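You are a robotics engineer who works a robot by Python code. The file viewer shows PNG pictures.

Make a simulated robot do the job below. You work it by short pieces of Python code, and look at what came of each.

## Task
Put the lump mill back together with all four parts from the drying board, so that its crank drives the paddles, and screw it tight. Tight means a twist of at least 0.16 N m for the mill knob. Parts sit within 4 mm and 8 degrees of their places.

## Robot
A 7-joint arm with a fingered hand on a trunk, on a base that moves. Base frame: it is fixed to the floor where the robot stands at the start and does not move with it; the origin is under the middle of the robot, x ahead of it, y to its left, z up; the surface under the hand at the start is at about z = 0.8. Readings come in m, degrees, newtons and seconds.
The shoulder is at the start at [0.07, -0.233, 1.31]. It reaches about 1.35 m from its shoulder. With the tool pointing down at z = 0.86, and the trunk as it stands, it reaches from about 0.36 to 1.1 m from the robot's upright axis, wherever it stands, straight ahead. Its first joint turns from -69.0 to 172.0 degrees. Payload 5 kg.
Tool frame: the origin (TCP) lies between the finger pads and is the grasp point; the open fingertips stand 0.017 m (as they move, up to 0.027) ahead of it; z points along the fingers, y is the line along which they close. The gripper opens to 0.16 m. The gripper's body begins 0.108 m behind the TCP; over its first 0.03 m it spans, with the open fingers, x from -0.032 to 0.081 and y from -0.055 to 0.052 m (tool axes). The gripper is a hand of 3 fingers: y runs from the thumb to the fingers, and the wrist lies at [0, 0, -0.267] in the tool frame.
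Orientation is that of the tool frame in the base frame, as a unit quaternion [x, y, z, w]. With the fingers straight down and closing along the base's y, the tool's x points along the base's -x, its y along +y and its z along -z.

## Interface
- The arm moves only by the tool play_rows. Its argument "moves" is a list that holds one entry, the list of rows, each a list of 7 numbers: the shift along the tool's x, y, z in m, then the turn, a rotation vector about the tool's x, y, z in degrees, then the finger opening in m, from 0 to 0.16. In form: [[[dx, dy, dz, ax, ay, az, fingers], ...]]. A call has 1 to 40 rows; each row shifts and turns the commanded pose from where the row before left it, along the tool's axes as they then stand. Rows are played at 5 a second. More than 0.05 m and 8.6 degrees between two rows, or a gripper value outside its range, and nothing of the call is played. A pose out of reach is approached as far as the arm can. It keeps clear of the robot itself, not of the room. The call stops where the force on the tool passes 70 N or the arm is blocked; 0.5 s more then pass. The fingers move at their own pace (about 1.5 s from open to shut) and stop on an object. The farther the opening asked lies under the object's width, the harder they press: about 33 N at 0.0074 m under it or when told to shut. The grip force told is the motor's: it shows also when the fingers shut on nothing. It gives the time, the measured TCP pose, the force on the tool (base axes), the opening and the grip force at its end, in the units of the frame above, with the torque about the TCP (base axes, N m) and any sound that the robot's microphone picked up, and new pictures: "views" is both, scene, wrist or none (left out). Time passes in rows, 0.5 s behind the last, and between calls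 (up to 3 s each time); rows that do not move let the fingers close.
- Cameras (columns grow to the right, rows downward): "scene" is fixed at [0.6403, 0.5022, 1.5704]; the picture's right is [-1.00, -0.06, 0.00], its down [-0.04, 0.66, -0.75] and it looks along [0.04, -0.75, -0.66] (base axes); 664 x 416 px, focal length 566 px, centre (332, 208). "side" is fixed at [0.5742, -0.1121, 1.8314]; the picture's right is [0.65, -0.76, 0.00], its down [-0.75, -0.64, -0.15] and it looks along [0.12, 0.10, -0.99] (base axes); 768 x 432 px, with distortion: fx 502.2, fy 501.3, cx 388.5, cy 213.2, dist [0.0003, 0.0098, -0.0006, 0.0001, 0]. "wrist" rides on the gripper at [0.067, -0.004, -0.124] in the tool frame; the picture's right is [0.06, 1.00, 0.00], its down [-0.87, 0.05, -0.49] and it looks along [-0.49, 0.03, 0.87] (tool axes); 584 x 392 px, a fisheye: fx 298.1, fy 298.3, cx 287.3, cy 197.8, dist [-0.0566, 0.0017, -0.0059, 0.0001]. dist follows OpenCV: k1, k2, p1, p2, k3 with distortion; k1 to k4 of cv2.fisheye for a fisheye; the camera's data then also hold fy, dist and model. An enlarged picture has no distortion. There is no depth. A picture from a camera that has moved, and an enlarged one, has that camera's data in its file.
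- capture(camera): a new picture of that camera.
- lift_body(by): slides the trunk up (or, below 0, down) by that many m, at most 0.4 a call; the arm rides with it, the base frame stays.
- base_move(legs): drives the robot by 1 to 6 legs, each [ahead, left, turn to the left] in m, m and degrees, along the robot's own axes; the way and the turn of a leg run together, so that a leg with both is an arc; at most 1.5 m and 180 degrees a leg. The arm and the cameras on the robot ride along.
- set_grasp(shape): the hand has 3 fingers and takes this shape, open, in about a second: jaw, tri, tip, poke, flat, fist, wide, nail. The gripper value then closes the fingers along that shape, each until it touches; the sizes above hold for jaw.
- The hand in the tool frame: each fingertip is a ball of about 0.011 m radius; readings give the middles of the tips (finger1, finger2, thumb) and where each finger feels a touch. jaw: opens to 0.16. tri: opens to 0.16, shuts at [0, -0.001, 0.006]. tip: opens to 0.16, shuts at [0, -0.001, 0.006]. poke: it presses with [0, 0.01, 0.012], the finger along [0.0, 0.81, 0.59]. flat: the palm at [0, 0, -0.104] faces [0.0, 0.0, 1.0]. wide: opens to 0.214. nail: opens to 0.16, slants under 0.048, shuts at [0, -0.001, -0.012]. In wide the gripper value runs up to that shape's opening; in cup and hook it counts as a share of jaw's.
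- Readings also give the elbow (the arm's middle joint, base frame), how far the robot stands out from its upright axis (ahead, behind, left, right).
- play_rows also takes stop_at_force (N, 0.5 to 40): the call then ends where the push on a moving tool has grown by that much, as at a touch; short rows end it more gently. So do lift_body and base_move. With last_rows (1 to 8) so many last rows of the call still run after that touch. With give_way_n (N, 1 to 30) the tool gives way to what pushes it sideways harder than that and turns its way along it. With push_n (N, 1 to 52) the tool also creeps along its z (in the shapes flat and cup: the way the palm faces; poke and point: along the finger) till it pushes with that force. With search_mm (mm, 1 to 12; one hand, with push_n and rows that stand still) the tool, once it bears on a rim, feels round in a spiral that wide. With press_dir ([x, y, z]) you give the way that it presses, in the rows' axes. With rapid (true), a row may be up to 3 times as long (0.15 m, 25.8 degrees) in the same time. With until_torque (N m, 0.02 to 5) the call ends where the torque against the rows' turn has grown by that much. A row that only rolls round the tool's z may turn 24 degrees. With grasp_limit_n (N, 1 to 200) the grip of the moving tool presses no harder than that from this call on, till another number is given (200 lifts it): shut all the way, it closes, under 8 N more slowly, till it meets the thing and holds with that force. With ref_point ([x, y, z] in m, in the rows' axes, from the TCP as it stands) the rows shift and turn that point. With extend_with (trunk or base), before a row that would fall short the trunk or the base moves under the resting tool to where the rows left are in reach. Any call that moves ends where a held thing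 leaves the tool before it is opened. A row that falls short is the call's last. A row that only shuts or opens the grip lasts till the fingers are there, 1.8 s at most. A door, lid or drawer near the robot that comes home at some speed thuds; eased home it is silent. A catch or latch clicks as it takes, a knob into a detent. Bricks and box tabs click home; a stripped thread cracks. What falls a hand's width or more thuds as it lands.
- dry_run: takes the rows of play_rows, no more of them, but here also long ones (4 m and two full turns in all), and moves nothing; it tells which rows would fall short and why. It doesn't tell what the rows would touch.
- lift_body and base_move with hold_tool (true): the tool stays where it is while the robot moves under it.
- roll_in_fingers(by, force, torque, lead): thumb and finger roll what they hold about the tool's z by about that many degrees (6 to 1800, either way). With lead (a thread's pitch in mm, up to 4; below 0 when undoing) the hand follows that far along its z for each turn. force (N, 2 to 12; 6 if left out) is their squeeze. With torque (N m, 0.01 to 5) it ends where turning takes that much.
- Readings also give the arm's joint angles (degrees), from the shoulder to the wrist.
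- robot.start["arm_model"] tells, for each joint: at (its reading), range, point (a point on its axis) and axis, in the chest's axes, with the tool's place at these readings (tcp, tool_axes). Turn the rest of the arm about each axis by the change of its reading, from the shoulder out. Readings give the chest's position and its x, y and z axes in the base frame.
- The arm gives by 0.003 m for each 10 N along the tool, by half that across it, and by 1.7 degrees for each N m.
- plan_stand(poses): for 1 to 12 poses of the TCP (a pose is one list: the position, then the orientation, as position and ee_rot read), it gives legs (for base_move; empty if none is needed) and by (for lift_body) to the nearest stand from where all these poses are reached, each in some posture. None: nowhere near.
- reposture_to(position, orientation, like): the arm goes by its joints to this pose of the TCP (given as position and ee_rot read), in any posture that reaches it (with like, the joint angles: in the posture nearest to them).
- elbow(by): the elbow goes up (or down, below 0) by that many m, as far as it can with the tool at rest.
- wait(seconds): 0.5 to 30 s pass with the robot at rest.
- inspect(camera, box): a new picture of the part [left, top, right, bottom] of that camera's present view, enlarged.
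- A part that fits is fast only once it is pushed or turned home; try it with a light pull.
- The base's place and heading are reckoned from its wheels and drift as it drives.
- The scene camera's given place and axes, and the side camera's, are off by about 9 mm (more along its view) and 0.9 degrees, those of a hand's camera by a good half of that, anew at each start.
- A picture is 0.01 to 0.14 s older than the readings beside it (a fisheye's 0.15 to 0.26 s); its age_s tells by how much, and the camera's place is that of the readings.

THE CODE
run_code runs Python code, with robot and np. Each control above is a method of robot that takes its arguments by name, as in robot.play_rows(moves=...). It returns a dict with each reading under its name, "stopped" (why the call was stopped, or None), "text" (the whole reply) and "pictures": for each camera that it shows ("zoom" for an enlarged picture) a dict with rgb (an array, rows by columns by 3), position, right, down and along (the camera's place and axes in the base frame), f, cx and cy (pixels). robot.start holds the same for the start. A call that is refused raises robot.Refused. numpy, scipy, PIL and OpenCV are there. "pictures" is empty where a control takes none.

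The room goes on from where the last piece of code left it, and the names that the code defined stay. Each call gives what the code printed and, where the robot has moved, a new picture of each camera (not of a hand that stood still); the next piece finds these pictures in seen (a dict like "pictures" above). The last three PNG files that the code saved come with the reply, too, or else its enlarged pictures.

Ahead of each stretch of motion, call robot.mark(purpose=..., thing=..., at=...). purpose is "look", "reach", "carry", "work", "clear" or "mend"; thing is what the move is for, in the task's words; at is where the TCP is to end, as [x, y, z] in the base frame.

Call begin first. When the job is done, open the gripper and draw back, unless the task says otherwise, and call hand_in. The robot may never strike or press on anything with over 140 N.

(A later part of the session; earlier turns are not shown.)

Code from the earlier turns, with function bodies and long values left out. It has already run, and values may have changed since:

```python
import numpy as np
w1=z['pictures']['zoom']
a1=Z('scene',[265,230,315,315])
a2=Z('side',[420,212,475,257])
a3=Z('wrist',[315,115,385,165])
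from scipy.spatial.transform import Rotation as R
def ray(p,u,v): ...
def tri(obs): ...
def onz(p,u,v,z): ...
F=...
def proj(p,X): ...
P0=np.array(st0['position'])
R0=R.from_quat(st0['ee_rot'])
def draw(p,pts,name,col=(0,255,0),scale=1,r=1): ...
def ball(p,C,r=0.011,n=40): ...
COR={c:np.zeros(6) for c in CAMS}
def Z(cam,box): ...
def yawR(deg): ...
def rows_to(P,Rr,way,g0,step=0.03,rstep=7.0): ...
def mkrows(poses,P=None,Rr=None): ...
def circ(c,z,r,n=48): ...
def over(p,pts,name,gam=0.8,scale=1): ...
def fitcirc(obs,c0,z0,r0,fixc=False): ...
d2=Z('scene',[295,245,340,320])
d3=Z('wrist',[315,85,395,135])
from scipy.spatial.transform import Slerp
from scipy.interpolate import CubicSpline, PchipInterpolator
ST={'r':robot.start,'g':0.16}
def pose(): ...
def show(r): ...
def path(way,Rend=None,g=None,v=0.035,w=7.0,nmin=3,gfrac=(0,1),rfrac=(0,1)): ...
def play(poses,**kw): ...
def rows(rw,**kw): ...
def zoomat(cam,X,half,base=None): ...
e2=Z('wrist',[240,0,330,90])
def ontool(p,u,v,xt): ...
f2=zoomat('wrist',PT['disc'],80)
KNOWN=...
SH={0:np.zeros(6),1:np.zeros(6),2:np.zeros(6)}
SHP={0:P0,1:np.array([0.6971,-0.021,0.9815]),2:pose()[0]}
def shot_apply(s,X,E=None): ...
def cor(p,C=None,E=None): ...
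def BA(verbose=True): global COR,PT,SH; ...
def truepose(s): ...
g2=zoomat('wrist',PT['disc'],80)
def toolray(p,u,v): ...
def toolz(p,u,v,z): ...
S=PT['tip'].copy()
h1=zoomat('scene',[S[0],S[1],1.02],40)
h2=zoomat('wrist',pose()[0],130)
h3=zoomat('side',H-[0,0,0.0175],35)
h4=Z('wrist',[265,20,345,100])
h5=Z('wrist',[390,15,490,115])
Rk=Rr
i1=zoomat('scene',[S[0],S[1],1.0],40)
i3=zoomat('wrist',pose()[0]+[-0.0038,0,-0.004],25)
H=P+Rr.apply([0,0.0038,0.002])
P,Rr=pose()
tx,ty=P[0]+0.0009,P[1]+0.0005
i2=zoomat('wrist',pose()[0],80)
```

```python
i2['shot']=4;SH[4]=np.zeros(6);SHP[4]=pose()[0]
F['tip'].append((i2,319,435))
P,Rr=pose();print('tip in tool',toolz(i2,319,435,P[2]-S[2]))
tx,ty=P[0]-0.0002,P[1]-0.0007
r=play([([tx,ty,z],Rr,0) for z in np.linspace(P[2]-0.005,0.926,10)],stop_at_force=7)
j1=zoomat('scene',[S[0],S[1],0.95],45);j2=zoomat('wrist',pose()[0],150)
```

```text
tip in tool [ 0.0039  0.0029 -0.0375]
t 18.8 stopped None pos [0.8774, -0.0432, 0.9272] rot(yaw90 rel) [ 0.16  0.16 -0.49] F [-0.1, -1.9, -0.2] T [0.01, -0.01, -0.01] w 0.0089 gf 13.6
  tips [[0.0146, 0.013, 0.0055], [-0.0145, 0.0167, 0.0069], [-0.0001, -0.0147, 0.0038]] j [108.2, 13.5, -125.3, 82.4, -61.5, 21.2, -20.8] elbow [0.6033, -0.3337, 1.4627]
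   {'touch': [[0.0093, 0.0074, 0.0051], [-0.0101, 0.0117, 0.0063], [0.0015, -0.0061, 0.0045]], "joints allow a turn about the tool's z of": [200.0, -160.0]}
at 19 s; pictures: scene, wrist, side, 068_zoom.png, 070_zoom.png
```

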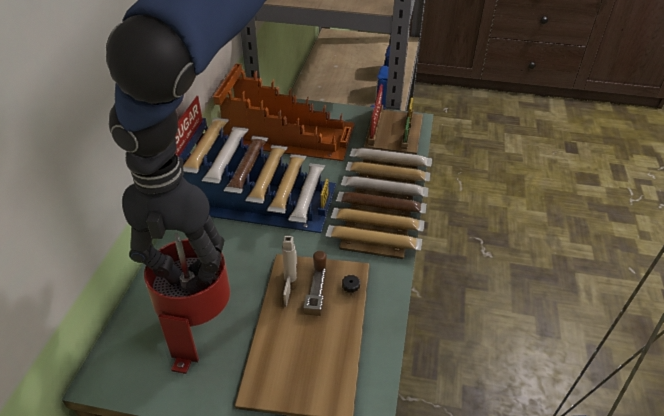

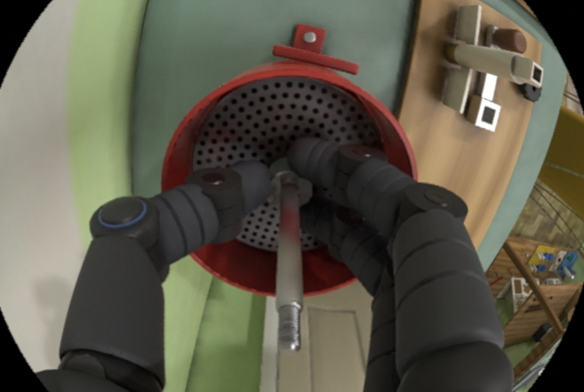

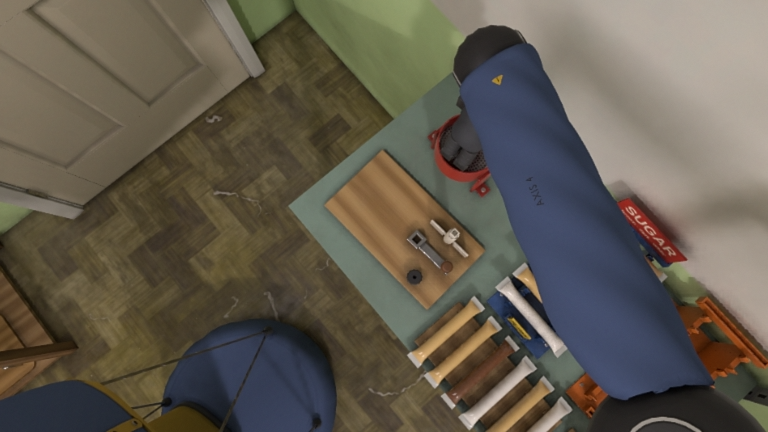

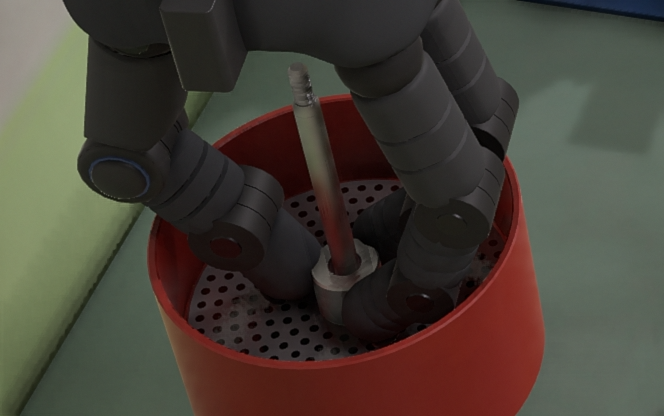

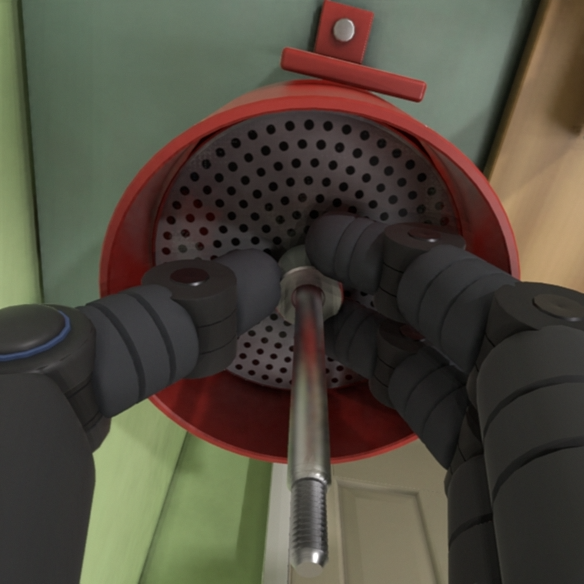

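```python
j3=Z('wrist',[250,290,330,370]);j4=Z('wrist',[270,5,350,85]);j5=Z('wrist',[440,0,560,135])
for p in (j1,j2,j3,j4,j5): p['shot']=5
SH[5]=np.zeros(6);SHP[5]=pose()[0]
over(j3,[circ(S,S[2],0.0025,20),circ(S,0.9983,0.004,20)],'j3.png');over(j4,[PT['bolt'][None],circ(S,0.9437,0.0581,200)],'j4.png');over(j5,[PT[k][None] for k in ('padtop','crank','knob')],'j5.png',0.9)
print(proj(cor(j3),S),proj(cor(j4),PT['bolt']),proj(cor(j5),np.array([PT[k] for k in ('padtop','crank','knob')])))
```

```text
[[273.1252 448.5809]] [[271.8463 279.7808]] [[353.553  446.7287]
 [193.1866 549.1498]
 [325.8211 480.1762]]
at 19 s; pictures: j3.png, j4.png, j5.png
```

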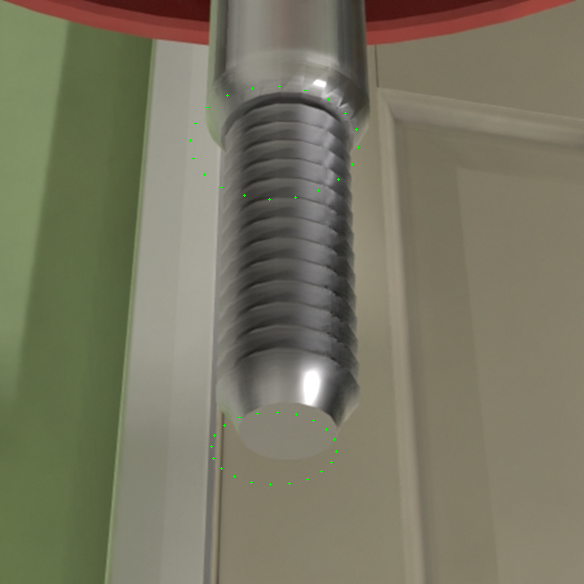

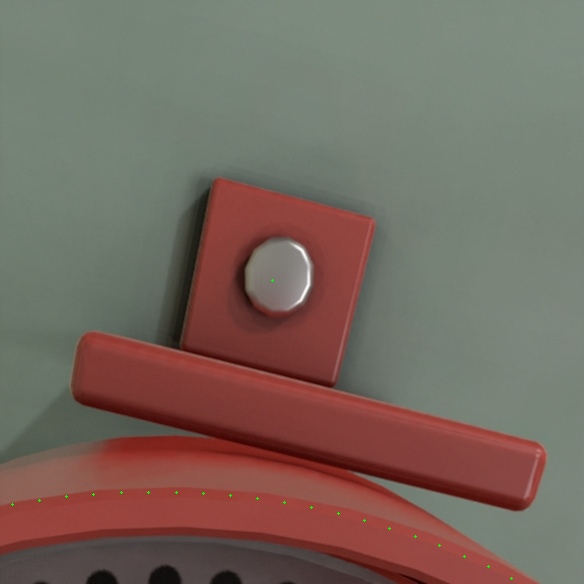

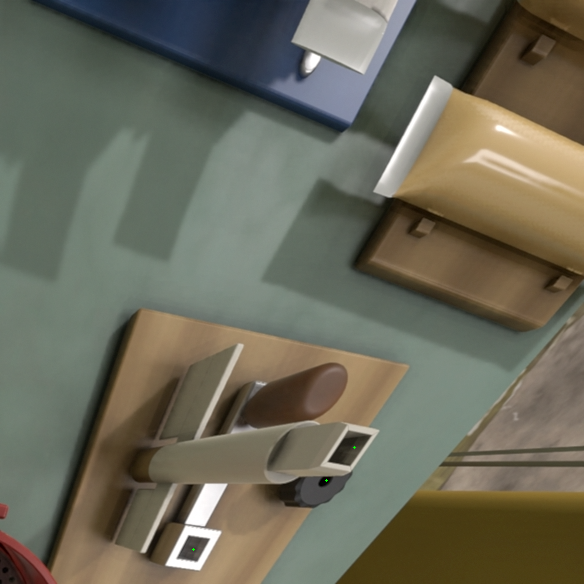

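```python
F['tip'].append((j3,287,430));F['bolt'].append((j4,279,273));F['padtop'].append((j5,351,448));F['crank'].append((j5,193,547))
BA()
robot.mark(purpose='clear',thing='sieve disc',at=[0.877,-0.043,1.045])
r=rows([[0,0,0.002,0,0,0,0.0],[0,0,0,0,0,0,0.019],[0,0,0,0,0,0,0.019]])
print(r['text'])
k1=zoomat('scene',[S[0],S[1],0.94],45);k2=zoomat('wrist',pose()[0],150)
```

```text
tip [ 0.8746 -0.0439  1.0126] sc[-0.2  0. ] si[0.1 0.3] wr[ 0.3 -0.1] wr[0.  0.2] wr[-0.   0.1] wr[ 0. -0.]
shoulder [ 0.8744 -0.0438  0.9983] sc[-0.2 -0.3] si[ 0.2 -0.2] wr[-0.  -0.1] wr[ 0.1 -0. ]
sbase [ 0.8746 -0.0437  0.8832] sc[ 0.1 -0.3] si[-0.5 -0.2] wr[-1.  -0.1] wr[-0.1 -1.1]
padtop [ 0.7326 -0.1294  0.9232] sc[-0.5  0.5] si[-0.1  0.1] wr[0.2 0. ] wr[-0.2 -0.3] wr[ 0.3 -0.3]
disc [ 0.7012 -0.0008  0.8285] sc[0.2 0.1] si[ 0.4 -0.4] wr[-0.1  0.1] wr[-0.2  0. ] wr[ 0.2 -0. ] sc[ 0.  -0.1]
knob [ 0.6287 -0.1267  0.8287] sc[-0.  0.] si[ 0.1 -0.4] wr[ 0.2 -0.4] wr[ 0. -0.] wr[-0. -0.]
crank [ 0.6905 -0.0817  0.8271] sc[-0.2  0.2] si[0.1 0.6] wr[-0.3  0.3] wr[-0.1  0.1] wr[ 0.1 -0.1] wr[-0.3  0.2] wr[0.3 0.9]
bolt [ 0.8619 -0.1198  0.8059] si[0.2 0.3] wr[-0.1  1.1] wr[ 0.1 -0.1] wr[ 0.6 -0. ] wr[-0.3  0.1]
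boardc [ 0.5976 -0.1879  0.8079] sc[-0.5  0.3] wr[-0.1 -0.4] wr[ 0.1 -0. ]
boardc2 [ 0.7659 -0.2018  0.8078] sc[ 0.5 -0.2] wr[-0.6  0.5] wr[-0.1  0.2]
boardc3 [0.6224 0.1102 0.8078] si[0.  0.3] wr[0.2 0.3]
sc[-0.1  0.1] sc[0.6 0.6] sc[-0.3  0.2] sc[0.2 0.3] sc[-0.9  0.6] wr[-1.   0.5] wr[-1.2  0. ] wr[0.3 0.9] sc[ 1.  -0.1] sc[ 1.5 -0.5] sc[ 0.9 -0.3]
scene [1.001  2.1594 1.5666] [-0.8716  0.8595  0.2819]
side [ 0.8476  1.2417 -1.3486] [ 0.246  -0.3256  0.0319]
wrist [ 3.8622 -0.1299  1.3247] [ 0.0347 -0.0937 -0.1176]
shot 0 [-0.3  0.3  0.2] [-0.03  0.02 -0.  ]
shot 1 [ 0.7 -0.4 -0.5] [-0.05 -0.03 -0.01]
shot 2 [-0.8 -0.5 -0.1] [-0.01  0.   -0.03]
shot 3 [-0.4 -0.2 -0.6] [ 0.03  0.05 -0.01]
shot 4 [0.4 1.7 0.7] [-0.01  0.01 -0.  ]
shot 5 [ 0.3 -0.   0.3] [ 0.05 -0.02  0.06]
t 20.4 stopped None pos [0.8763, -0.0423, 0.9255] rot(yaw90 rel) [ 0.08  0.08 -0.49] F [-1.0, -0.4, 0.4] T [0.0, -0.03, 0.0] w 0.0179 gf 0.0
  tips [[0.0154, 0.0198, 0.0065], [-0.015, 0.0197, 0.0074], [-0.0001, -0.0211, 0.0053]] j [108.1, 13.6, -125.3, 82.4, -61.4, 21.0, -20.8] elbow [0.6053, -0.3342, 1.4619]
   {'mean force': [-0.83, 0.29, 0.24], 'touch': [None, None, [0.0, -0.049, -0.0191]], "joints allow a turn about the tool's z of": [200.0, -160.0]}
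clock: 20.4
position: [0.8763, -0.0423, 0.9255]
ee_rot: [-0.704, 0.71, 0.001, 0.0]
force: [-1.0, -0.4, 0.4]
mean force: [-0.83, 0.29, 0.24]
wrist_torque: [0.0, -0.03, 0.0]
grip_width: 0.0179
grip_force: 0.0
shape: jaw
fingertips: [[0.0154, 0.0198, 0.0065], [-0.015, 0.0197, 0.0074], [-0.0001, -0.0211, 0.0053]]
touch: [-, -, [0.0, -0.049, -0.0191]]
joint angles: [108.1, 13.6, -125.3, 82.4, -61.4, 21.0, -20.8]
elbow: [0.6053, -0.3342, 1.4619]
joints allow a turn about the tool's z of: [200.0, -160.0]
trunk travel left (down, up): [-0.701, 0.239]
robot x, y, heading: [-0.0035, -0.0034, -0.1]
stands out: [0.953, 0.28, 0.28, 0.436]
chest position: [0.0065, -0.0039, 1.3098]
chest axes: [[1.0, 0.0, -0.0054], [0.0, 1.0, 0.0024], [0.0054, -0.0024, 1.0]]
at 20 s; pictures: scene, wrist, side, 077_zoom.png, 079_zoom.png
```

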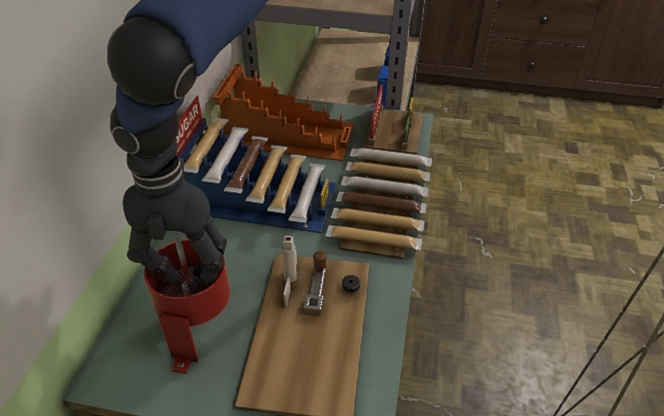

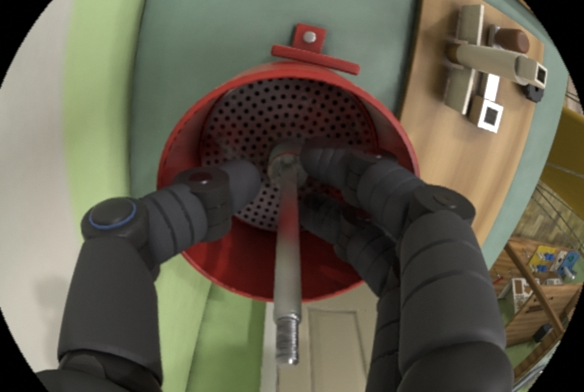

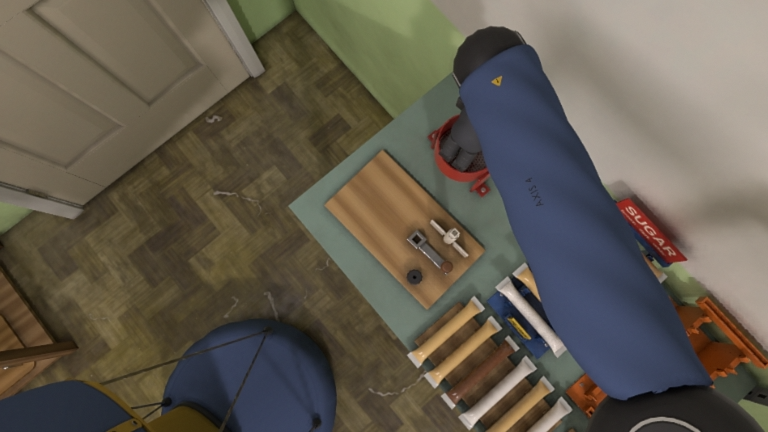

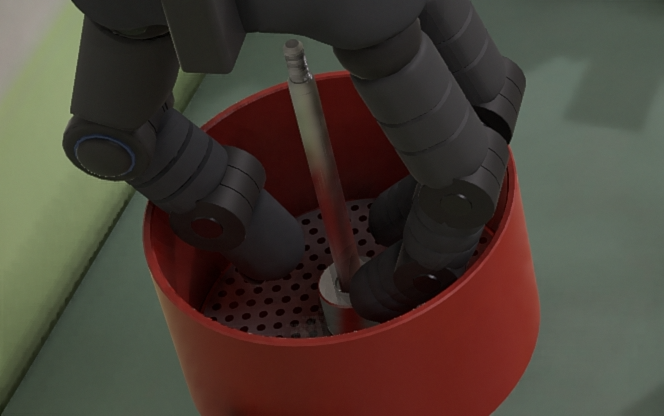

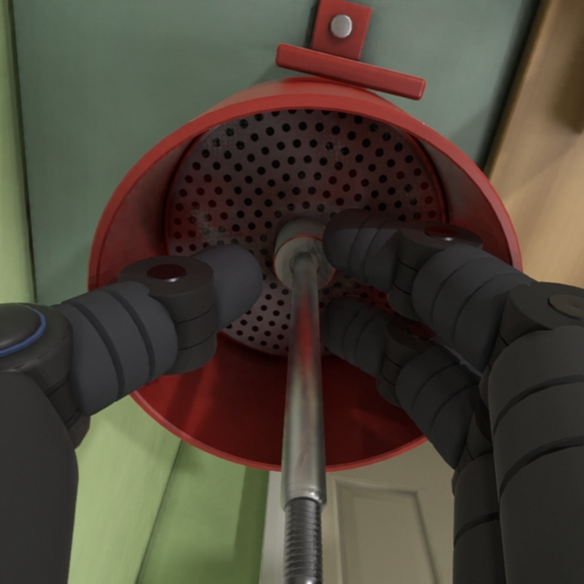

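```python
def axz(p,u,v,c):
    o,d=ray(cor(p),u,v);t=(np.array(c[:2])-o[:2])@d[:2]/(d[:2]@d[:2]);X=o+t*d;return X[2],np.linalg.norm(X[:2]-c[:2])
S=PT['tip'].copy()
print('hub top z',axz(k1,345,279,S),axz(k2,303,262,S))
Pp=PT['padtop']
print('tube top',fitcirc([(a1,294,78),(a1,357,80),(a1,326,105),(a2,390,215),(a2,440,265),(a2,495,222),(a3,281,358),(a3,335,310),(h5,187,330),(h5,230,276),(h5,210,361)],Pp,0.91,0.011,True))
print('tube bottom',fitcirc([(a1,364,228),(a1,345,254),(a2,346,260),(a2,385,306),(a3,265,202),(a3,222,232),(h5,76,335)],Pp,0.83,0.011,True))
for n,obs in {'bladeA top':[(a1,307,316),(a3,497,299),(h5,74,478)],'bladeA bot':[(a1,310,374),(a3,465,253),(h5,38,467)],'bladeB top':[(a3,55,236),(h5,188,141)],'bladeB bot':[(a3,44,191),(h5,140,160)],
  'sq1':[(a1,305,30),(a2,504,204),(a3,315,421),(h5,255,283)],'sq2':[(a1,345,32),(a2,455,250),(a3,333,360),(h5,297,290)],'sq3':[(a1,341,57),(a2,407,199),(a3,392,367),(h5,274,348)],'sq4':[(a1,301,55),(a2,452,153),(a3,376,428),(h5,233,339)],
  'ch1':[(d2,269,277),(e2,288,282),(h5,153,431),(d3,364,363)],'ch2':[(d2,361,284),(e2,438,307),(h5,219,442),(d3,395,252)],'ch3':[(d2,353,355),(e2,411,471),(h5,191,516),(d3,499,267)],'ch4':[(d2,256,348),(e2,269,449),(h5,126,508),(d3,471,375)],
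  'handle':[(d2,345,55),(d3,134,292),(h5,328,210)]}.items():
    X,e=tri([(cor(p),u,v) for p,u,v in obs]);print(n,X,np.round(e,1));PT[n]=X
```

```text
hub top z (np.float64(0.9057235078400478), np.float64(0.001851284402366511)) (np.float64(0.9023487056440774), np.float64(0.0003082810910306357))
tube top (array([0.905 , 0.0103]), array([-0.1,  0.5,  0.1, -0.4, -0. ,  0.1,  0.1, -0.1, -0.1, -0.4,  0.2]))
tube bottom (array([0.8296, 0.0107]), array([-0.1,  0.1,  0.1,  0.3, -0.2, -0.1, -0.1]))
bladeA top [ 0.7363 -0.0799  0.8448] [0.2 0.3 0.3]
bladeA bot [ 0.7367 -0.0797  0.8128] [0.7 1.6 1.3]
bladeB top [ 0.7287 -0.179   0.8448] [0. 0.]
bladeB bot [ 0.7279 -0.1791  0.8118] [0.6 0.6]
sq1 [ 0.7384 -0.1362  0.9231] [0.7 0.9 0.5 0.5]
sq2 [ 0.726  -0.1352  0.923 ] [0.4 0.6 0.8 0.5]
sq3 [ 0.7268 -0.1229  0.9233] [1.2 0.5 0.5 0.7]
sq4 [ 0.7391 -0.1238  0.9234] [0.4 0.4 0.3 0.1]
ch1 [ 0.7032 -0.0961  0.8264] [0.5 0.2 0.5 0.5]
ch2 [ 0.6758 -0.094   0.8264] [0.3 0.1 0.3 0.3]
ch3 [ 0.6774 -0.0671  0.8269] [1.  0.5 0.2 0.5]
ch4 [ 0.7049 -0.0685  0.8272] [0.2 0.5 0.1 0.4]
handle [ 0.6839 -0.1622  0.8543] [0.8 0.4 0.9]
at 20 s; pictures: none, as the robot has not moved
```

```python
def path2(way,Rend,gs,v=0.03,w=7.0,rfrac=(0,1),nmin=3):
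    # gs: opening at each waypoint (first = at the start)
    P,Rr=pose()
    W=np.array([P]+[np.array(x,float) for x in way]);s=np.r_[0,np.cumsum(np.linalg.norm(np.diff(W,axis=0),axis=1)+1e-9)];s/=s[-1]
    L=np.linalg.norm(np.diff(W,axis=0),axis=1).sum()
    f=PchipInterpolator(s,W);ang=np.degrees((Rr.inv()*Rend).magnitude())
    n=int(max(nmin,np.ceil(1.3*L/v),np.ceil(1.3*ang/w/(rfrac[1]-rfrac[0]))))
    t=np.arange(1,n+1)/n;e=0.5*t+0.5*(0.5-0.5*np.cos(np.pi*t))
    sl=Slerp([0,1],R.concatenate([Rr,Rend]))
    return [(f(x),sl(float(np.clip((x-rfrac[0])/(rfrac[1]-rfrac[0]),0,1))),float(np.interp(x,s,gs))) for x in e]
RY=yawR(85.3)
G=np.array([Pp[0],Pp[1],0.8955])-RY.apply([0,0.0035,0]);print(G)
P,Rr=pose()
r=play(path2([[P[0]-0.0003,P[1]-0.001,0.96],[P[0]-0.001,P[1]-0.001,1.02]],Rr,[0.019,0.019,0.03],v=0.025))
robot.mark(purpose='reach',thing='paddles',at=[float(a) for a in G])
r=play(path2([[0.868,-0.047,1.045],[0.81,-0.085,1.045],[G[0]+0.008,G[1]+0.004,0.98],[G[0],G[1],0.94],[G[0],G[1],0.90]],RY,[0.03,0.034,0.04,0.04,0.04,0.04],v=0.032,rfrac=(0.1,0.7)))
l1=zoomat('scene',[Pp[0],Pp[1],0.89],40);l2=zoomat('wrist',[Pp[0],Pp[1],0.90],90)
P,Rr=pose();T=P+Rr.apply(ST['r']['fingertips'])
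sq=[PT['sq%d'%i][None] for i in (1,2,3,4)]
over(l1,[ball(cor(l1),t) for t in T]+sq+[circ(Pp,0.905,0.0105)],'l1.png',0.6)
over(l2,[ball(cor(l2),t) for t in T]+sq+[circ(Pp,0.905,0.0105),Pp[None]],'l2.png',0.7)
print(proj(cor(l2),Pp))
```

```text
[ 0.7361 -0.1297  0.8955]
t 21.9 stopped None pos [0.8771, -0.0438, 1.02] rot(yaw90 rel) [ 0.08 -0.08 -0.4 ] F [0.0, -0.5, -0.1] T [-0.03, -0.01, -0.02] w 0.0298 gf 0.0
  tips [[0.0148, 0.0262, 0.0069], [-0.0157, 0.025, 0.006], [0.0005, -0.0271, 0.0044]] j [113.8, 14.4, -122.8, 83.2, -66.3, 25.6, -22.1] elbow [0.5804, -0.3428, 1.5143]
   {"joints allow a turn about the tool's z of": [200.0, -160.0]}
t 24.7 stopped None pos [0.7345, -0.1289, 0.9002] rot(yaw90 rel) [ 0.24  0.08 -4.62] F [-0.4, 0.0, 0.6] T [0.03, 0.0, 0.02] w 0.039 gf 0.2
  tips [[0.0155, 0.0316, 0.0071], [-0.0152, 0.0295, 0.0073], [-0.0005, -0.0313, 0.0047]] j [109.6, 27.7, -124.9, 107.2, -60.8, 9.2, -8.9] elbow [0.5582, -0.4667, 1.4605]
   {"joints allow a turn about the tool's z of": [180.0, -170.0]}
[[290.4448 378.4379]]
at 25 s; pictures: scene, wrist, side, l1.png, l2.png
```

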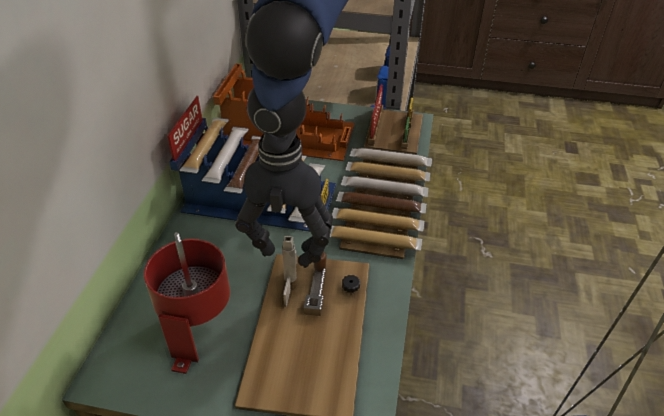

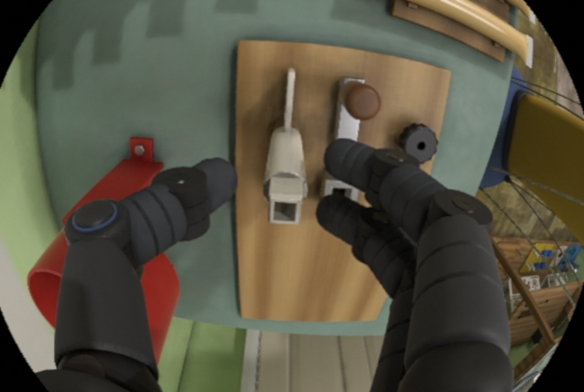

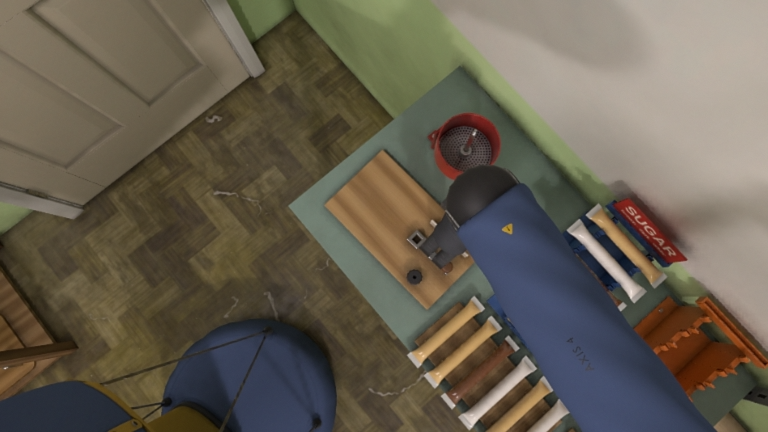

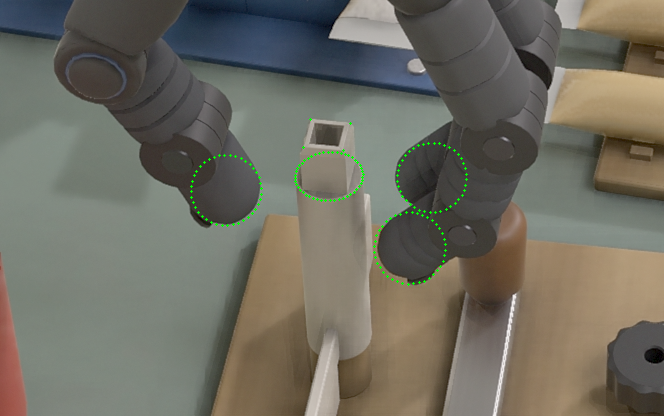

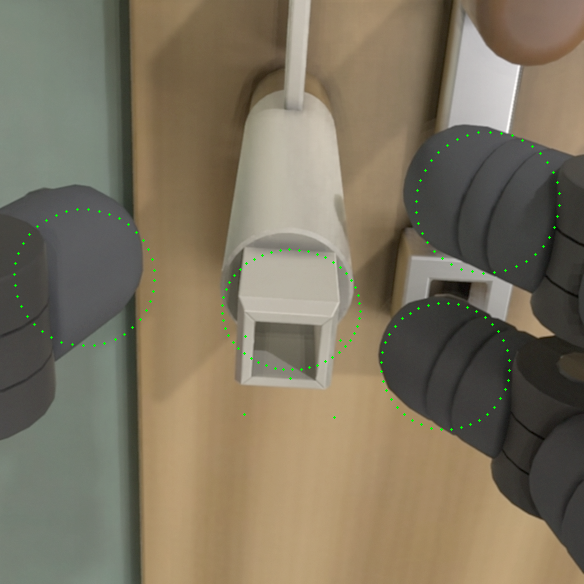

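```python
c=robot.capture(camera='wrist');print(c.keys());print(c['text'])
w0=robot.start['pictures']['wrist']
def camRP(p):
    M=np.stack([p['right'],p['down'],p['along']],1).astype(float);return R.from_matrix(M),np.array(p['position'])
Rc,Pc=camRP(w0);MR=R0.inv()*Rc;MP=R0.inv().apply(Pc-P0);print(MP,MR.as_matrix().T)
def toolpose(p):
    Rc,Pc=camRP(p);Rt=Rc*MR.inv();return Pc-Rt.apply(MP),Rt
for n,p in dict(l2=l2,now=c['pictures']['wrist'],seen=seen['wrist'],k2=k2,j2=j2,i2=i2,h2=h2,g2=g2,f2=f2,e2=e2).items():
    a,b=toolpose(p);print(n,a,np.round(np.degrees((b*yawR(90).inv()).as_rotvec()),2))
```

```text
dict_keys(['stopped', 'text', 'taken', 'pictures'])
taken
[ 0.0656 -0.0069 -0.1254] [[ 0.0621  0.9981  0.0005]
 [-0.8688  0.0543 -0.4922]
 [-0.4913  0.0301  0.8705]]
l2 [ 0.733  -0.1314  0.8991] [ 0.07  0.19 -4.57]
now [ 0.733  -0.1314  0.8991] [ 0.07  0.19 -4.57]
seen [ 0.733  -0.1314  0.8991] [ 0.07  0.19 -4.57]
k2 [ 0.8751 -0.0444  0.9249] [-0.03  0.02 -0.44]
j2 [ 0.8757 -0.0446  0.9269] [-0.11  0.1  -0.45]
i2 [ 0.8759 -0.0449  0.9747] [-0.1   0.19 -0.44]
h2 [ 0.8782 -0.0473  1.0491] [ 0.    0.24 -0.4 ]
g2 [ 0.7014 -0.0044  0.8304] [-0.14  0.1   0.12]
f2 [ 0.7    -0.0001  0.837 ] [-0.18  0.19  0.05]
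e2 [ 0.6948 -0.0212  0.9814] [-0.15  0.01  0.07]
at 25 s; pictures: none, as the robot has not moved
```

```python
RD={0:(P0,R0)}
def rr(a): return R.from_rotvec(np.radians(a))*yawR(90)
RD[1]=(np.array([0.6971,-0.021,0.9815]),rr([-0.08,-0.08,0.16]))
RD[2]=(np.array([0.7026,0.0024,0.8378]),rr([-0.08,0.08,0.16]))
RD[3]=(np.array([0.8801,-0.0447,1.0503]),rr([0,0.16,-0.4]))
RD[4]=(np.array([0.8768,-0.0423,0.9752]),rr([0,0.16,-0.49]))
RD[5]=(np.array([0.8774,-0.0432,0.9272]),rr([0.16,0.16,-0.49]))
RD[6]=pose()
l1['shot']=6;l2['shot']=6
WP={0:w1,1:e2,2:f2,3:h2,4:i2,5:j2,6:l2}
ms=np.array([RD[k][1].inv().apply(camRP(WP[k])[1]-RD[k][0]) for k in WP]);print(ms,ms.mean(0))
MP=np.array([0.067,-0.004,-0.124]);MR=R.concatenate([RD[k][1].inv()*camRP(WP[k])[0] for k in WP]).mean()
AV={}
def regshot(k,wp,rd=None):
    if rd is not None: RD[k]=rd
    a,b=toolpose(wp);AV[k]=((a+RD[k][0])/2,R.concatenate([b,RD[k][1]]).mean());SH.setdefault(k,np.zeros(6))
for k in WP: regshot(k,WP[k])
def tpose(k,E=None):
    e=(E or SH)[k];return AV[k][0]+e[:3],R.from_rotvec(e[3:])*AV[k][1]
def toolcam(p,C=None):
    C=(C or COR)['wrist'];q=dict(p);q['position']=MP+MR.apply(C[:3]);q['right'],q['down'],q['along']=(MR*R.from_rotvec(C[3:])).as_matrix().T;return q
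def cor(p,C=None,E=None):
    if p['cam']=='wrist':
        q=toolcam(p,C);Pt,Rt=tpose(p['shot'],E) if p.get('shot') in AV else toolpose(p)
        q['position']=Pt+Rt.apply(q['position'])
        for k in ('right','down','along'): q[k]=Rt.apply(q[k])
        return q
    C=(C or COR)[p['cam']];Rc,Pc=camRP(p);q=dict(p);q['position']=Pc+Rc.apply(C[:3]);q['right'],q['down'],q['along']=(Rc*R.from_rotvec(C[3:])).as_matrix().T;return q
# fingertip observations, kept in the tool frame
KNOWN=[(p,u,v,RD[p['shot']][1].inv().apply(X-RD[p['shot']][0]),s) for p,u,v,X,s in KNOWN]
def shot_apply(s,X,E=None):
    Pt,Rt=tpose(s,E);return Pt+Rt.apply(X)
tp=np.array(ST['r']['fingertips'])
KNOWN+=[(l1,227,190,tp[2],0.001),(l1,412,247,tp[1],0.001),(l1,433,177,tp[0],0.001),(l2,477,198,tp[0],0.0008),(l2,445,361,tp[1],0.0008),(l2,72,270,tp[2],0.0012)]
F['padtop']+=[(l2,286,349),(l1,329,134)]
l3=zoomat('wrist',PT['knob'],35);l3['shot']=6
l4=Z('wrist',[215,25,295,105]);l4['shot']=6
l5=Z('wrist',[105,115,175,185]);l5['shot']=6
BA()
```

```text
[[ 0.0656 -0.0069 -0.1254]
 [ 0.0656 -0.0047 -0.1253]
 [ 0.0678 -0.0044 -0.1247]
 [ 0.0682 -0.0052 -0.1241]
 [ 0.0679 -0.0061 -0.125 ]
 [ 0.0664 -0.0051 -0.1254]
 [ 0.0678 -0.0059 -0.1245]] [ 0.067  -0.0055 -0.1249]
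tip [ 0.8749 -0.044   1.0122] sc[-0.1  0. ] si[0.1 0.2] wr[0.2 0. ] wr[0.1 0.2] wr[-0.1  0.1] wr[ 0. -0.]
shoulder [ 0.8748 -0.044   0.9979] sc[-0.1 -0.3] si[ 0.2 -0.3] wr[-0.1  0. ] wr[ 0.2 -0. ]
sbase [ 0.8749 -0.0438  0.8827] sc[ 0.1 -0.4] si[-0.5 -0.2] wr[-1.  -0.1] wr[-0.1 -1.2]
padtop [ 0.7328 -0.1296  0.9226] sc[-0.   0.5] si[-0.1  0.2] wr[ 0. -0.] wr[-0.1 -0.5] wr[ 0.4 -0.3] wr[-0.1  0.2] sc[-0.4  0.3]
disc [ 0.7015 -0.0009  0.8283] sc[0.2 0.1] si[ 0.5 -0.4] wr[ 0.1 -0. ] wr[-0.2 -0. ] wr[ 0.2 -0. ] sc[-0.  -0.1]
knob [ 0.6291 -0.1267  0.8285] sc[0.  0.1] si[ 0.2 -0.6] wr[ 0.2 -0.3] wr[ 0. -0.] wr[-0.  -0.1]
crank [ 0.6908 -0.0817  0.8268] sc[-0.1  0.3] si[0.1 0.5] wr[-0.1  0.3] wr[-0.1  0.1] wr[ 0.1 -0.1] wr[-0.3  0.2] wr[0.3 0.8]
bolt [ 0.8622 -0.1197  0.8053] si[0.  0.2] wr[0.1 1. ] wr[ 0.1 -0.1] wr[ 0.7 -0. ] wr[-0.4  0.1]
boardc [ 0.5979 -0.188   0.8075] sc[-0.3  0.4] wr[-0.2 -0.3] wr[ 0. -0.]
boardc2 [ 0.7663 -0.2017  0.8074] sc[ 0.7 -0.4] wr[-0.5  0.7] wr[-0.1  0.2]
boardc3 [0.623  0.1101 0.8074] si[0.2 0.2] wr[0.4 0.1]
sc[-0.5 -1.2] sc[ 0.3 -0.8] sc[-0.2  0.8] sc[0.5 1.1] sc[-0.6  1.2] wr[-0.4 -0. ] wr[-0.6 -0.4] wr[0.6 0.4] sc[ 1.4 -0.6] sc[ 1.9 -1. ] sc[ 1.4 -0.9] sc[-0.6 -0.1] sc[-0.8  0.4] sc[-0.4  0. ] wr[ 0.8 -0.2] wr[-0.9 -0.1] wr[1.2 0.3]
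scene [0.9504 0.3855 2.4931] [-0.9903  0.8202  0.1666]
side [ 0.8823  1.9169 -1.1743] [ 0.2913 -0.3144  0.0393]
wrist [ 3.0759 -0.2632  0.998 ] [-0.0713 -0.1191 -0.1232]
shot 0 [ 0.1 -0.1 -0.1] [-0.07 -0.04 -0.06]
shot 1 [ 0.4  0.1 -0.6] [-0.04  0.    0.  ]
shot 2 [-1.2 -0.9 -0.5] [-0.01  0.   -0.03]
shot 3 [-0.5 -0.7 -0.7] [0.01 0.04 0.02]
shot 4 [1.  1.1 0.5] [-0.01  0.01 -0.  ]
shot 5 [ 0.5 -0.2  0.4] [ 0.04 -0.03  0.08]
shot 6 [-0.5  2.5  1.5] [-0.01  0.01  0.  ]
at 25 s; pictures: 090_zoom.png, 091_zoom.png, 092_zoom.png
```

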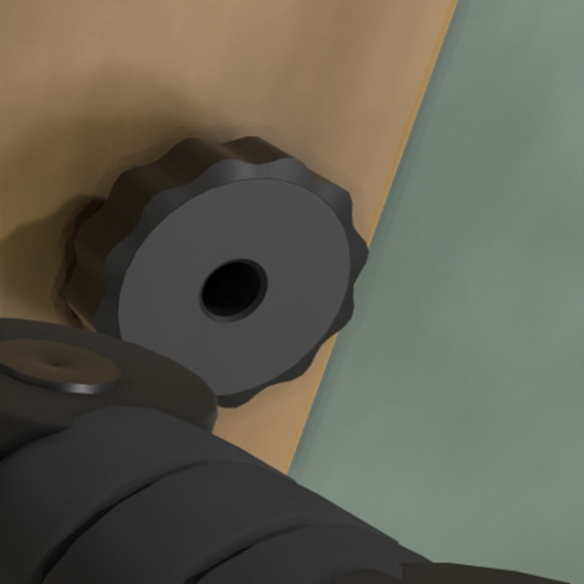

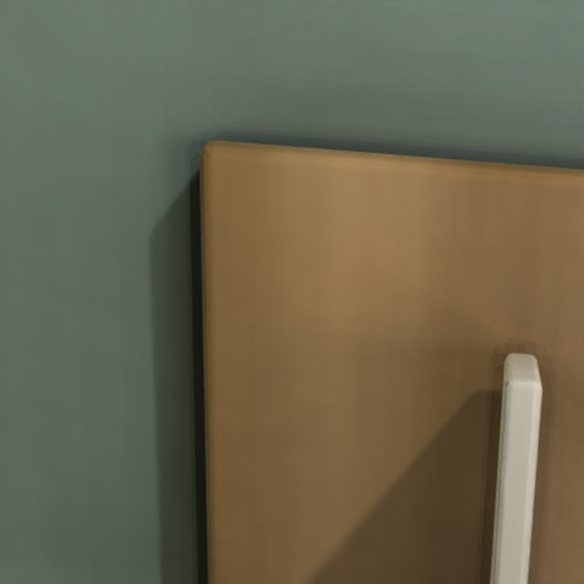

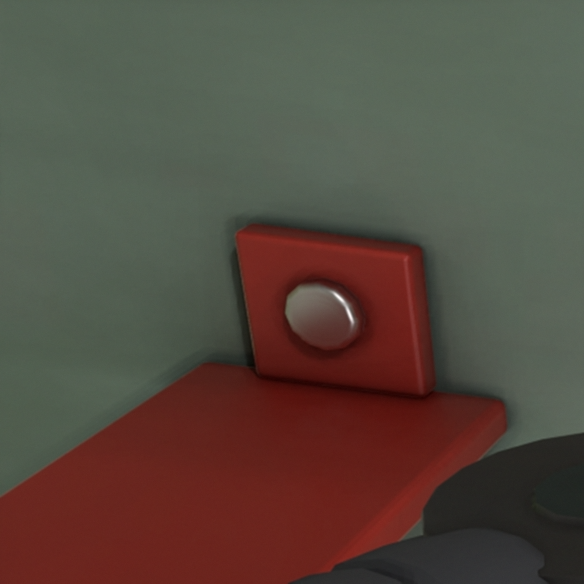

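```python
F['knob'].append((l3,233,290));F['boardc2'].append((l4,203,143));F['bolt'].append((l5,319,315))
BA()
Pt,Rt=tpose(6);print(Pt,'paddle top in tool',Rt.inv().apply(PT['padtop']-Pt), 'axis at grasp',Rt.inv().apply(np.r_[PT['padtop'][:2],0.89]-Pt))
over(l2,[circ(PT['padtop'],0.9046,0.0105),circ(PT['padtop'],0.829,0.0105),PT['padtop'][None]]+[ball(cor(l2),shot_apply(6,t)) for t in tp],'l2.png',0.7)
```

```text
tip [ 0.8749 -0.0445  1.0132] sc[-0. -0.] si[0.1 0.2] wr[ 0.2 -0. ] wr[0.  0.3] wr[-0.1  0.1] wr[ 0. -0.]
shoulder [ 0.8748 -0.0444  0.9988] sc[-0.1 -0.3] si[ 0.2 -0.3] wr[-0.1 -0. ] wr[0.2 0. ]
sbase [ 0.875  -0.0443  0.8838] sc[ 0.1 -0.4] si[-0.5 -0.2] wr[-0.9 -0.1] wr[-0.1 -1.3]
padtop [ 0.7328 -0.13    0.9235] sc[-0.   0.5] si[-0.1  0.3] wr[0. 0.] wr[-0.2 -0.5] wr[ 0.3 -0.3] wr[-0.   0.2] sc[-0.5  0.3]
disc [ 0.7017 -0.0012  0.8293] sc[0.2 0.1] si[ 0.4 -0.5] wr[0.2 0.1] wr[-0.2  0. ] wr[ 0.2 -0.1] sc[ 0.  -0.1]
knob [ 0.6294 -0.1269  0.8295] sc[-0.2  0.2] si[ 0.3 -0.8] wr[0.3 0.1] wr[-0.1  0. ] wr[-0.3 -0. ] wr[ 0.4 -0.1]
crank [ 0.6909 -0.0821  0.8278] sc[-0.2  0.1] si[0.2 0.5] wr[-0.1  0.4] wr[-0.1  0. ] wr[ 0.1 -0. ] wr[-0.3  0.1] wr[0.3 0.7]
bolt [ 0.8622 -0.12    0.8061] si[-0.1  0.3] wr[0.3 0.8] wr[ 0.3 -0.1] wr[0.7 0. ] wr[-0.3  0.1] wr[-0.2 -0. ]
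boardc [ 0.5979 -0.1882  0.8082] sc[-0.3  0.6] wr[-0.2 -0.2] wr[ 0.1 -0.1]
boardc2 [ 0.7659 -0.2022  0.8081] sc[ 1.  -0.1] wr[-0.5  0.2] wr[0.2 0.1] wr[-0.1  0. ]
boardc3 [0.6232 0.1099 0.8081] si[0.2 0.2] wr[0.3 0.1]
sc[-0.9 -0.6] sc[-0.1 -0.2] sc[-0.1  1.8] sc[0.6 1.9] sc[-0.5  2.2] wr[-0.5  0. ] wr[-0.8 -0.6] wr[1.  0.3] sc[1.5 0.1] sc[ 2.1 -0.4] sc[ 1.5 -0.2] sc[-0.5 -1.9] sc[-0.6 -1.5] sc[-0.4 -1.9] wr[ 0.5 -0.1] wr[-1.  -0.3] wr[1.6 0.3]
scene [0.178  0.9077 2.0912] [-0.9061  0.8783  0.2644]
side [ 1.2567  2.0152 -1.6801] [ 0.3004 -0.3165  0.0823]
wrist [ 3.153  -0.2053 -0.2416] [-0.0841 -0.1688 -0.1075]
shot 0 [ 0.2 -0.2 -0.1] [-0.06 -0.06 -0.09]
shot 1 [ 0.5  0.2 -0.9] [-0.01  0.02  0.01]
shot 2 [-1.  -0.8 -0.2] [-0.01  0.   -0.04]
shot 3 [-0.7 -0.6 -0.9] [0.01 0.04 0.01]
shot 4 [0.9 1.1 0.5] [-0.01  0.01 -0.  ]
shot 5 [ 0.4 -0.1  0.3] [ 0.05 -0.02  0.07]
shot 6 [-0.5  0.9  3.9] [-0.08 -0.03  0.04]
[ 0.7348 -0.1285  0.9043] paddle top in tool [ 0.0016  0.0019 -0.0192] axis at grasp [0.0016 0.0019 0.0143]
at 25 s; pictures: l2.png
```

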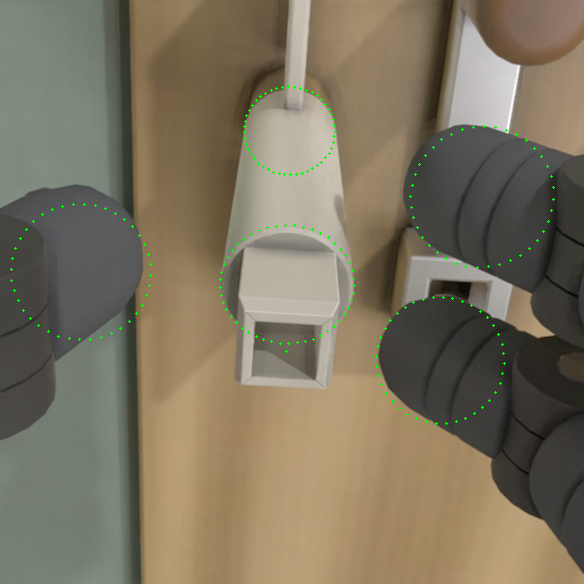

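```python
r=rows([[0.001,-0.0008,0.003,0,0,0,0.032],[0.0008,-0.0006,0.003,0,0,0,0.026],[0,0,0,0,0,0,0.0],[0,0,0,0,0,0,0.0],[0,0,0,0,0,0,0.0]],grasp_limit_n=16)
m1=zoomat('scene',[Pp[0],Pp[1],0.875],40);m2=zoomat('wrist',[Pp[0],Pp[1],0.90],90)
```

```text
t 27.2 stopped None pos [0.7372, -0.1304, 0.894] rot(yaw90 rel) [ 0.16 -0.   -4.62] F [-0.5, 0.3, -0.1] T [0.04, 0.0, 0.04] w 0.0089 gf 10.4
  tips [[0.0147, 0.0093, 0.0046], [-0.0154, 0.0155, 0.006], [0.0004, -0.017, 0.0038]] j [109.1, 27.7, -125.0, 106.8, -60.6, 8.8, -9.3] elbow [0.5613, -0.4673, 1.4575]
   {'mean force': [-0.55, -0.02, 0.05], 'touch': [[0.0075, 0.0051, 0.0047], [-0.0098, 0.0096, 0.007], [-0.0009, -0.0075, 0.0037]], "joints allow a turn about the tool's z of": [180.0, -170.0]}
at 27 s; pictures: scene, wrist, side, 095_zoom.png, 097_zoom.png
```

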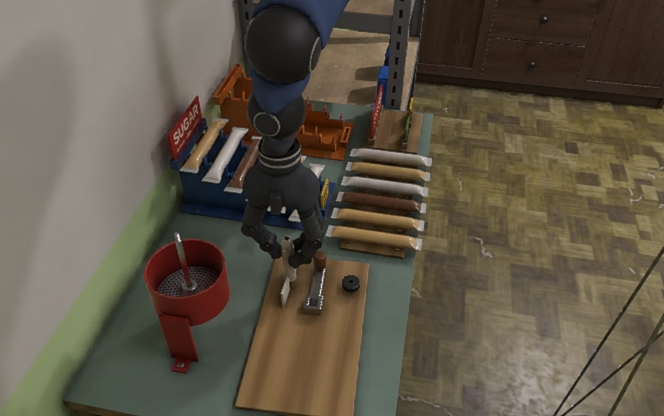

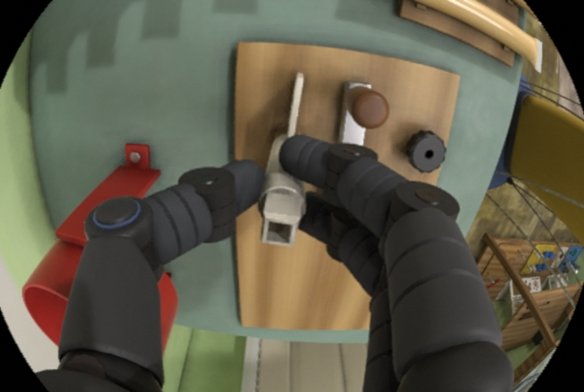

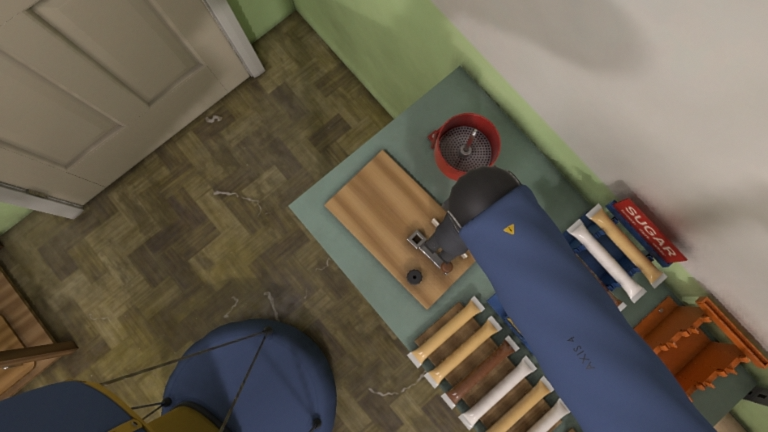

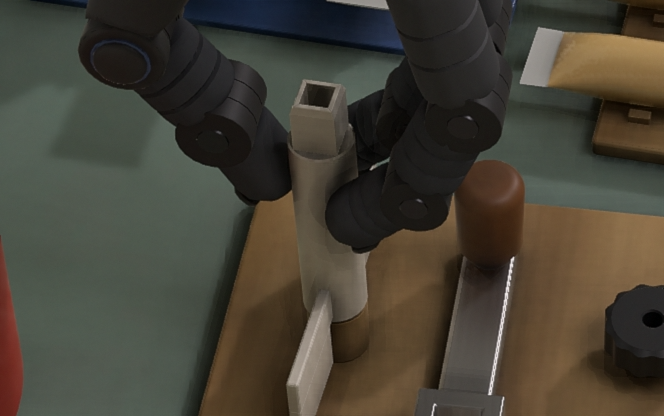

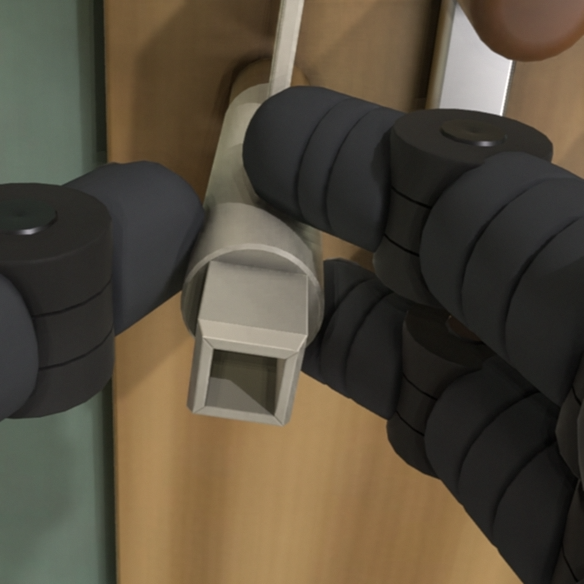

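```python
def newshot(pics):
    k=max(SH)+1
    for p in pics: p['shot']=k
    regshot(k,[p for p in pics if p['cam']=='wrist'][0],pose());return k
m3=zoomat('wrist',[Pp[0],Pp[1]-0.03,0.84],60)
k=newshot([m1,m2,m3])
def T3(obs): 
    X,e=tri([(cor(p),u,v) for p,u,v in obs]);return X,np.round(e,1)
print('top',T3([(m1,320,94),(m2,244,382)]), 'before',PT['padtop'])
print('scene only',onz(cor(m1),320,94,0.9235),onz(cor(l1),329,134,0.9235))
print('bottom',onz(cor(m1),335,298,0.8295),onz(cor(l1),339,336,0.8295))
over(m1,[circ(PT['padtop'],0.9046,0.0105),circ(PT['padtop'],0.829,0.0105),PT['padtop'][None]],'m1.png')
over(m3,[circ(PT['padtop'],0.9046,0.0105),circ(PT['padtop'],0.829,0.0105),PT['bladeB top'][None]],'m3.png')
```

```text
top (array([ 0.7361, -0.1303,  0.9251]), array([1.9, 1.9])) before [ 0.7328 -0.13    0.9235]
scene only [ 0.7344 -0.1318  0.9235] [ 0.7323 -0.1305  0.9235]
bottom [ 0.7338 -0.1307  0.8295] [ 0.7332 -0.13    0.8295]
Traceback (most recent call last):
  File "code33", line 14, in <module>
    over(m3,[circ(PT['padtop'],0.9046,0.0105),circ(PT['padtop'],0.829,0.0105),PT['bladeB top'][None]],'m3.png')
                                                                              ~~^^^^^^^^^^^^^^
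KeyError: 'bladeB top'
at 27 s; pictures: m1.png
```

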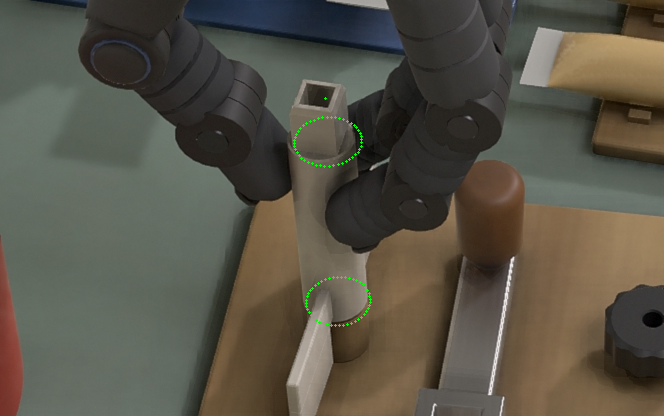

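```python
S=PT['tip'].copy()
robot.mark(purpose='carry',thing='paddles',at=[0.876,-0.044,0.97])
P,Rr=pose();ST['g']=0
x0,y0=P[0]-0.001,P[1]+0.0005
up=[([x0,y0,P[2]+dz],Rr,0.0) for dz in np.cumsum([0.004,0.008,0.01,0.012,0.012,0.014,0.014,0.014,0.016])]
sv=ST['r'];ST['r']=dict(sv,position=list(up[-1][0]))
rest=path2([[x0+0.002,y0+0.001,1.03],[0.765,-0.112,1.085],[0.83,-0.07,1.112],[S[0]+0.002,S[1],1.103]],yawR(90),[0]*5,v=0.028,rfrac=(0.15,0.9))
ST['r']=sv
r=play(up+rest)
n1=zoomat('scene',[S[0],S[1],1.065],50);n2=zoomat('wrist',pose()[0],110);n3=zoomat('side',[S[0],S[1],1.04],35)
k=newshot([n1,n2,n3])
```

```text
t 31.8 stopped None pos [0.8749, -0.0463, 1.1035] rot(yaw90 rel) [ 0.    0.16 -0.32] F [0.6, 0.6, 0.5] T [-0.01, 0.0, -0.02] w 0.0088 gf 10.9
  tips [[0.0157, 0.009, 0.0069], [-0.0154, 0.0155, 0.006], [0.0004, -0.017, 0.0038]] j [119.2, 14.2, -122.2, 82.3, -69.7, 30.9, -24.0] elbow [0.5637, -0.3382, 1.5619]
   {'touch': [[0.0079, 0.005, 0.006], [-0.0101, 0.0098, 0.0059], [-0.0013, -0.0079, 0.0037]], "joints allow a turn about the tool's z of": [200.0, -160.0]}
at 32 s; pictures: scene, wrist, side, 103_zoom.png, 105_zoom.png, 107_zoom.png
```

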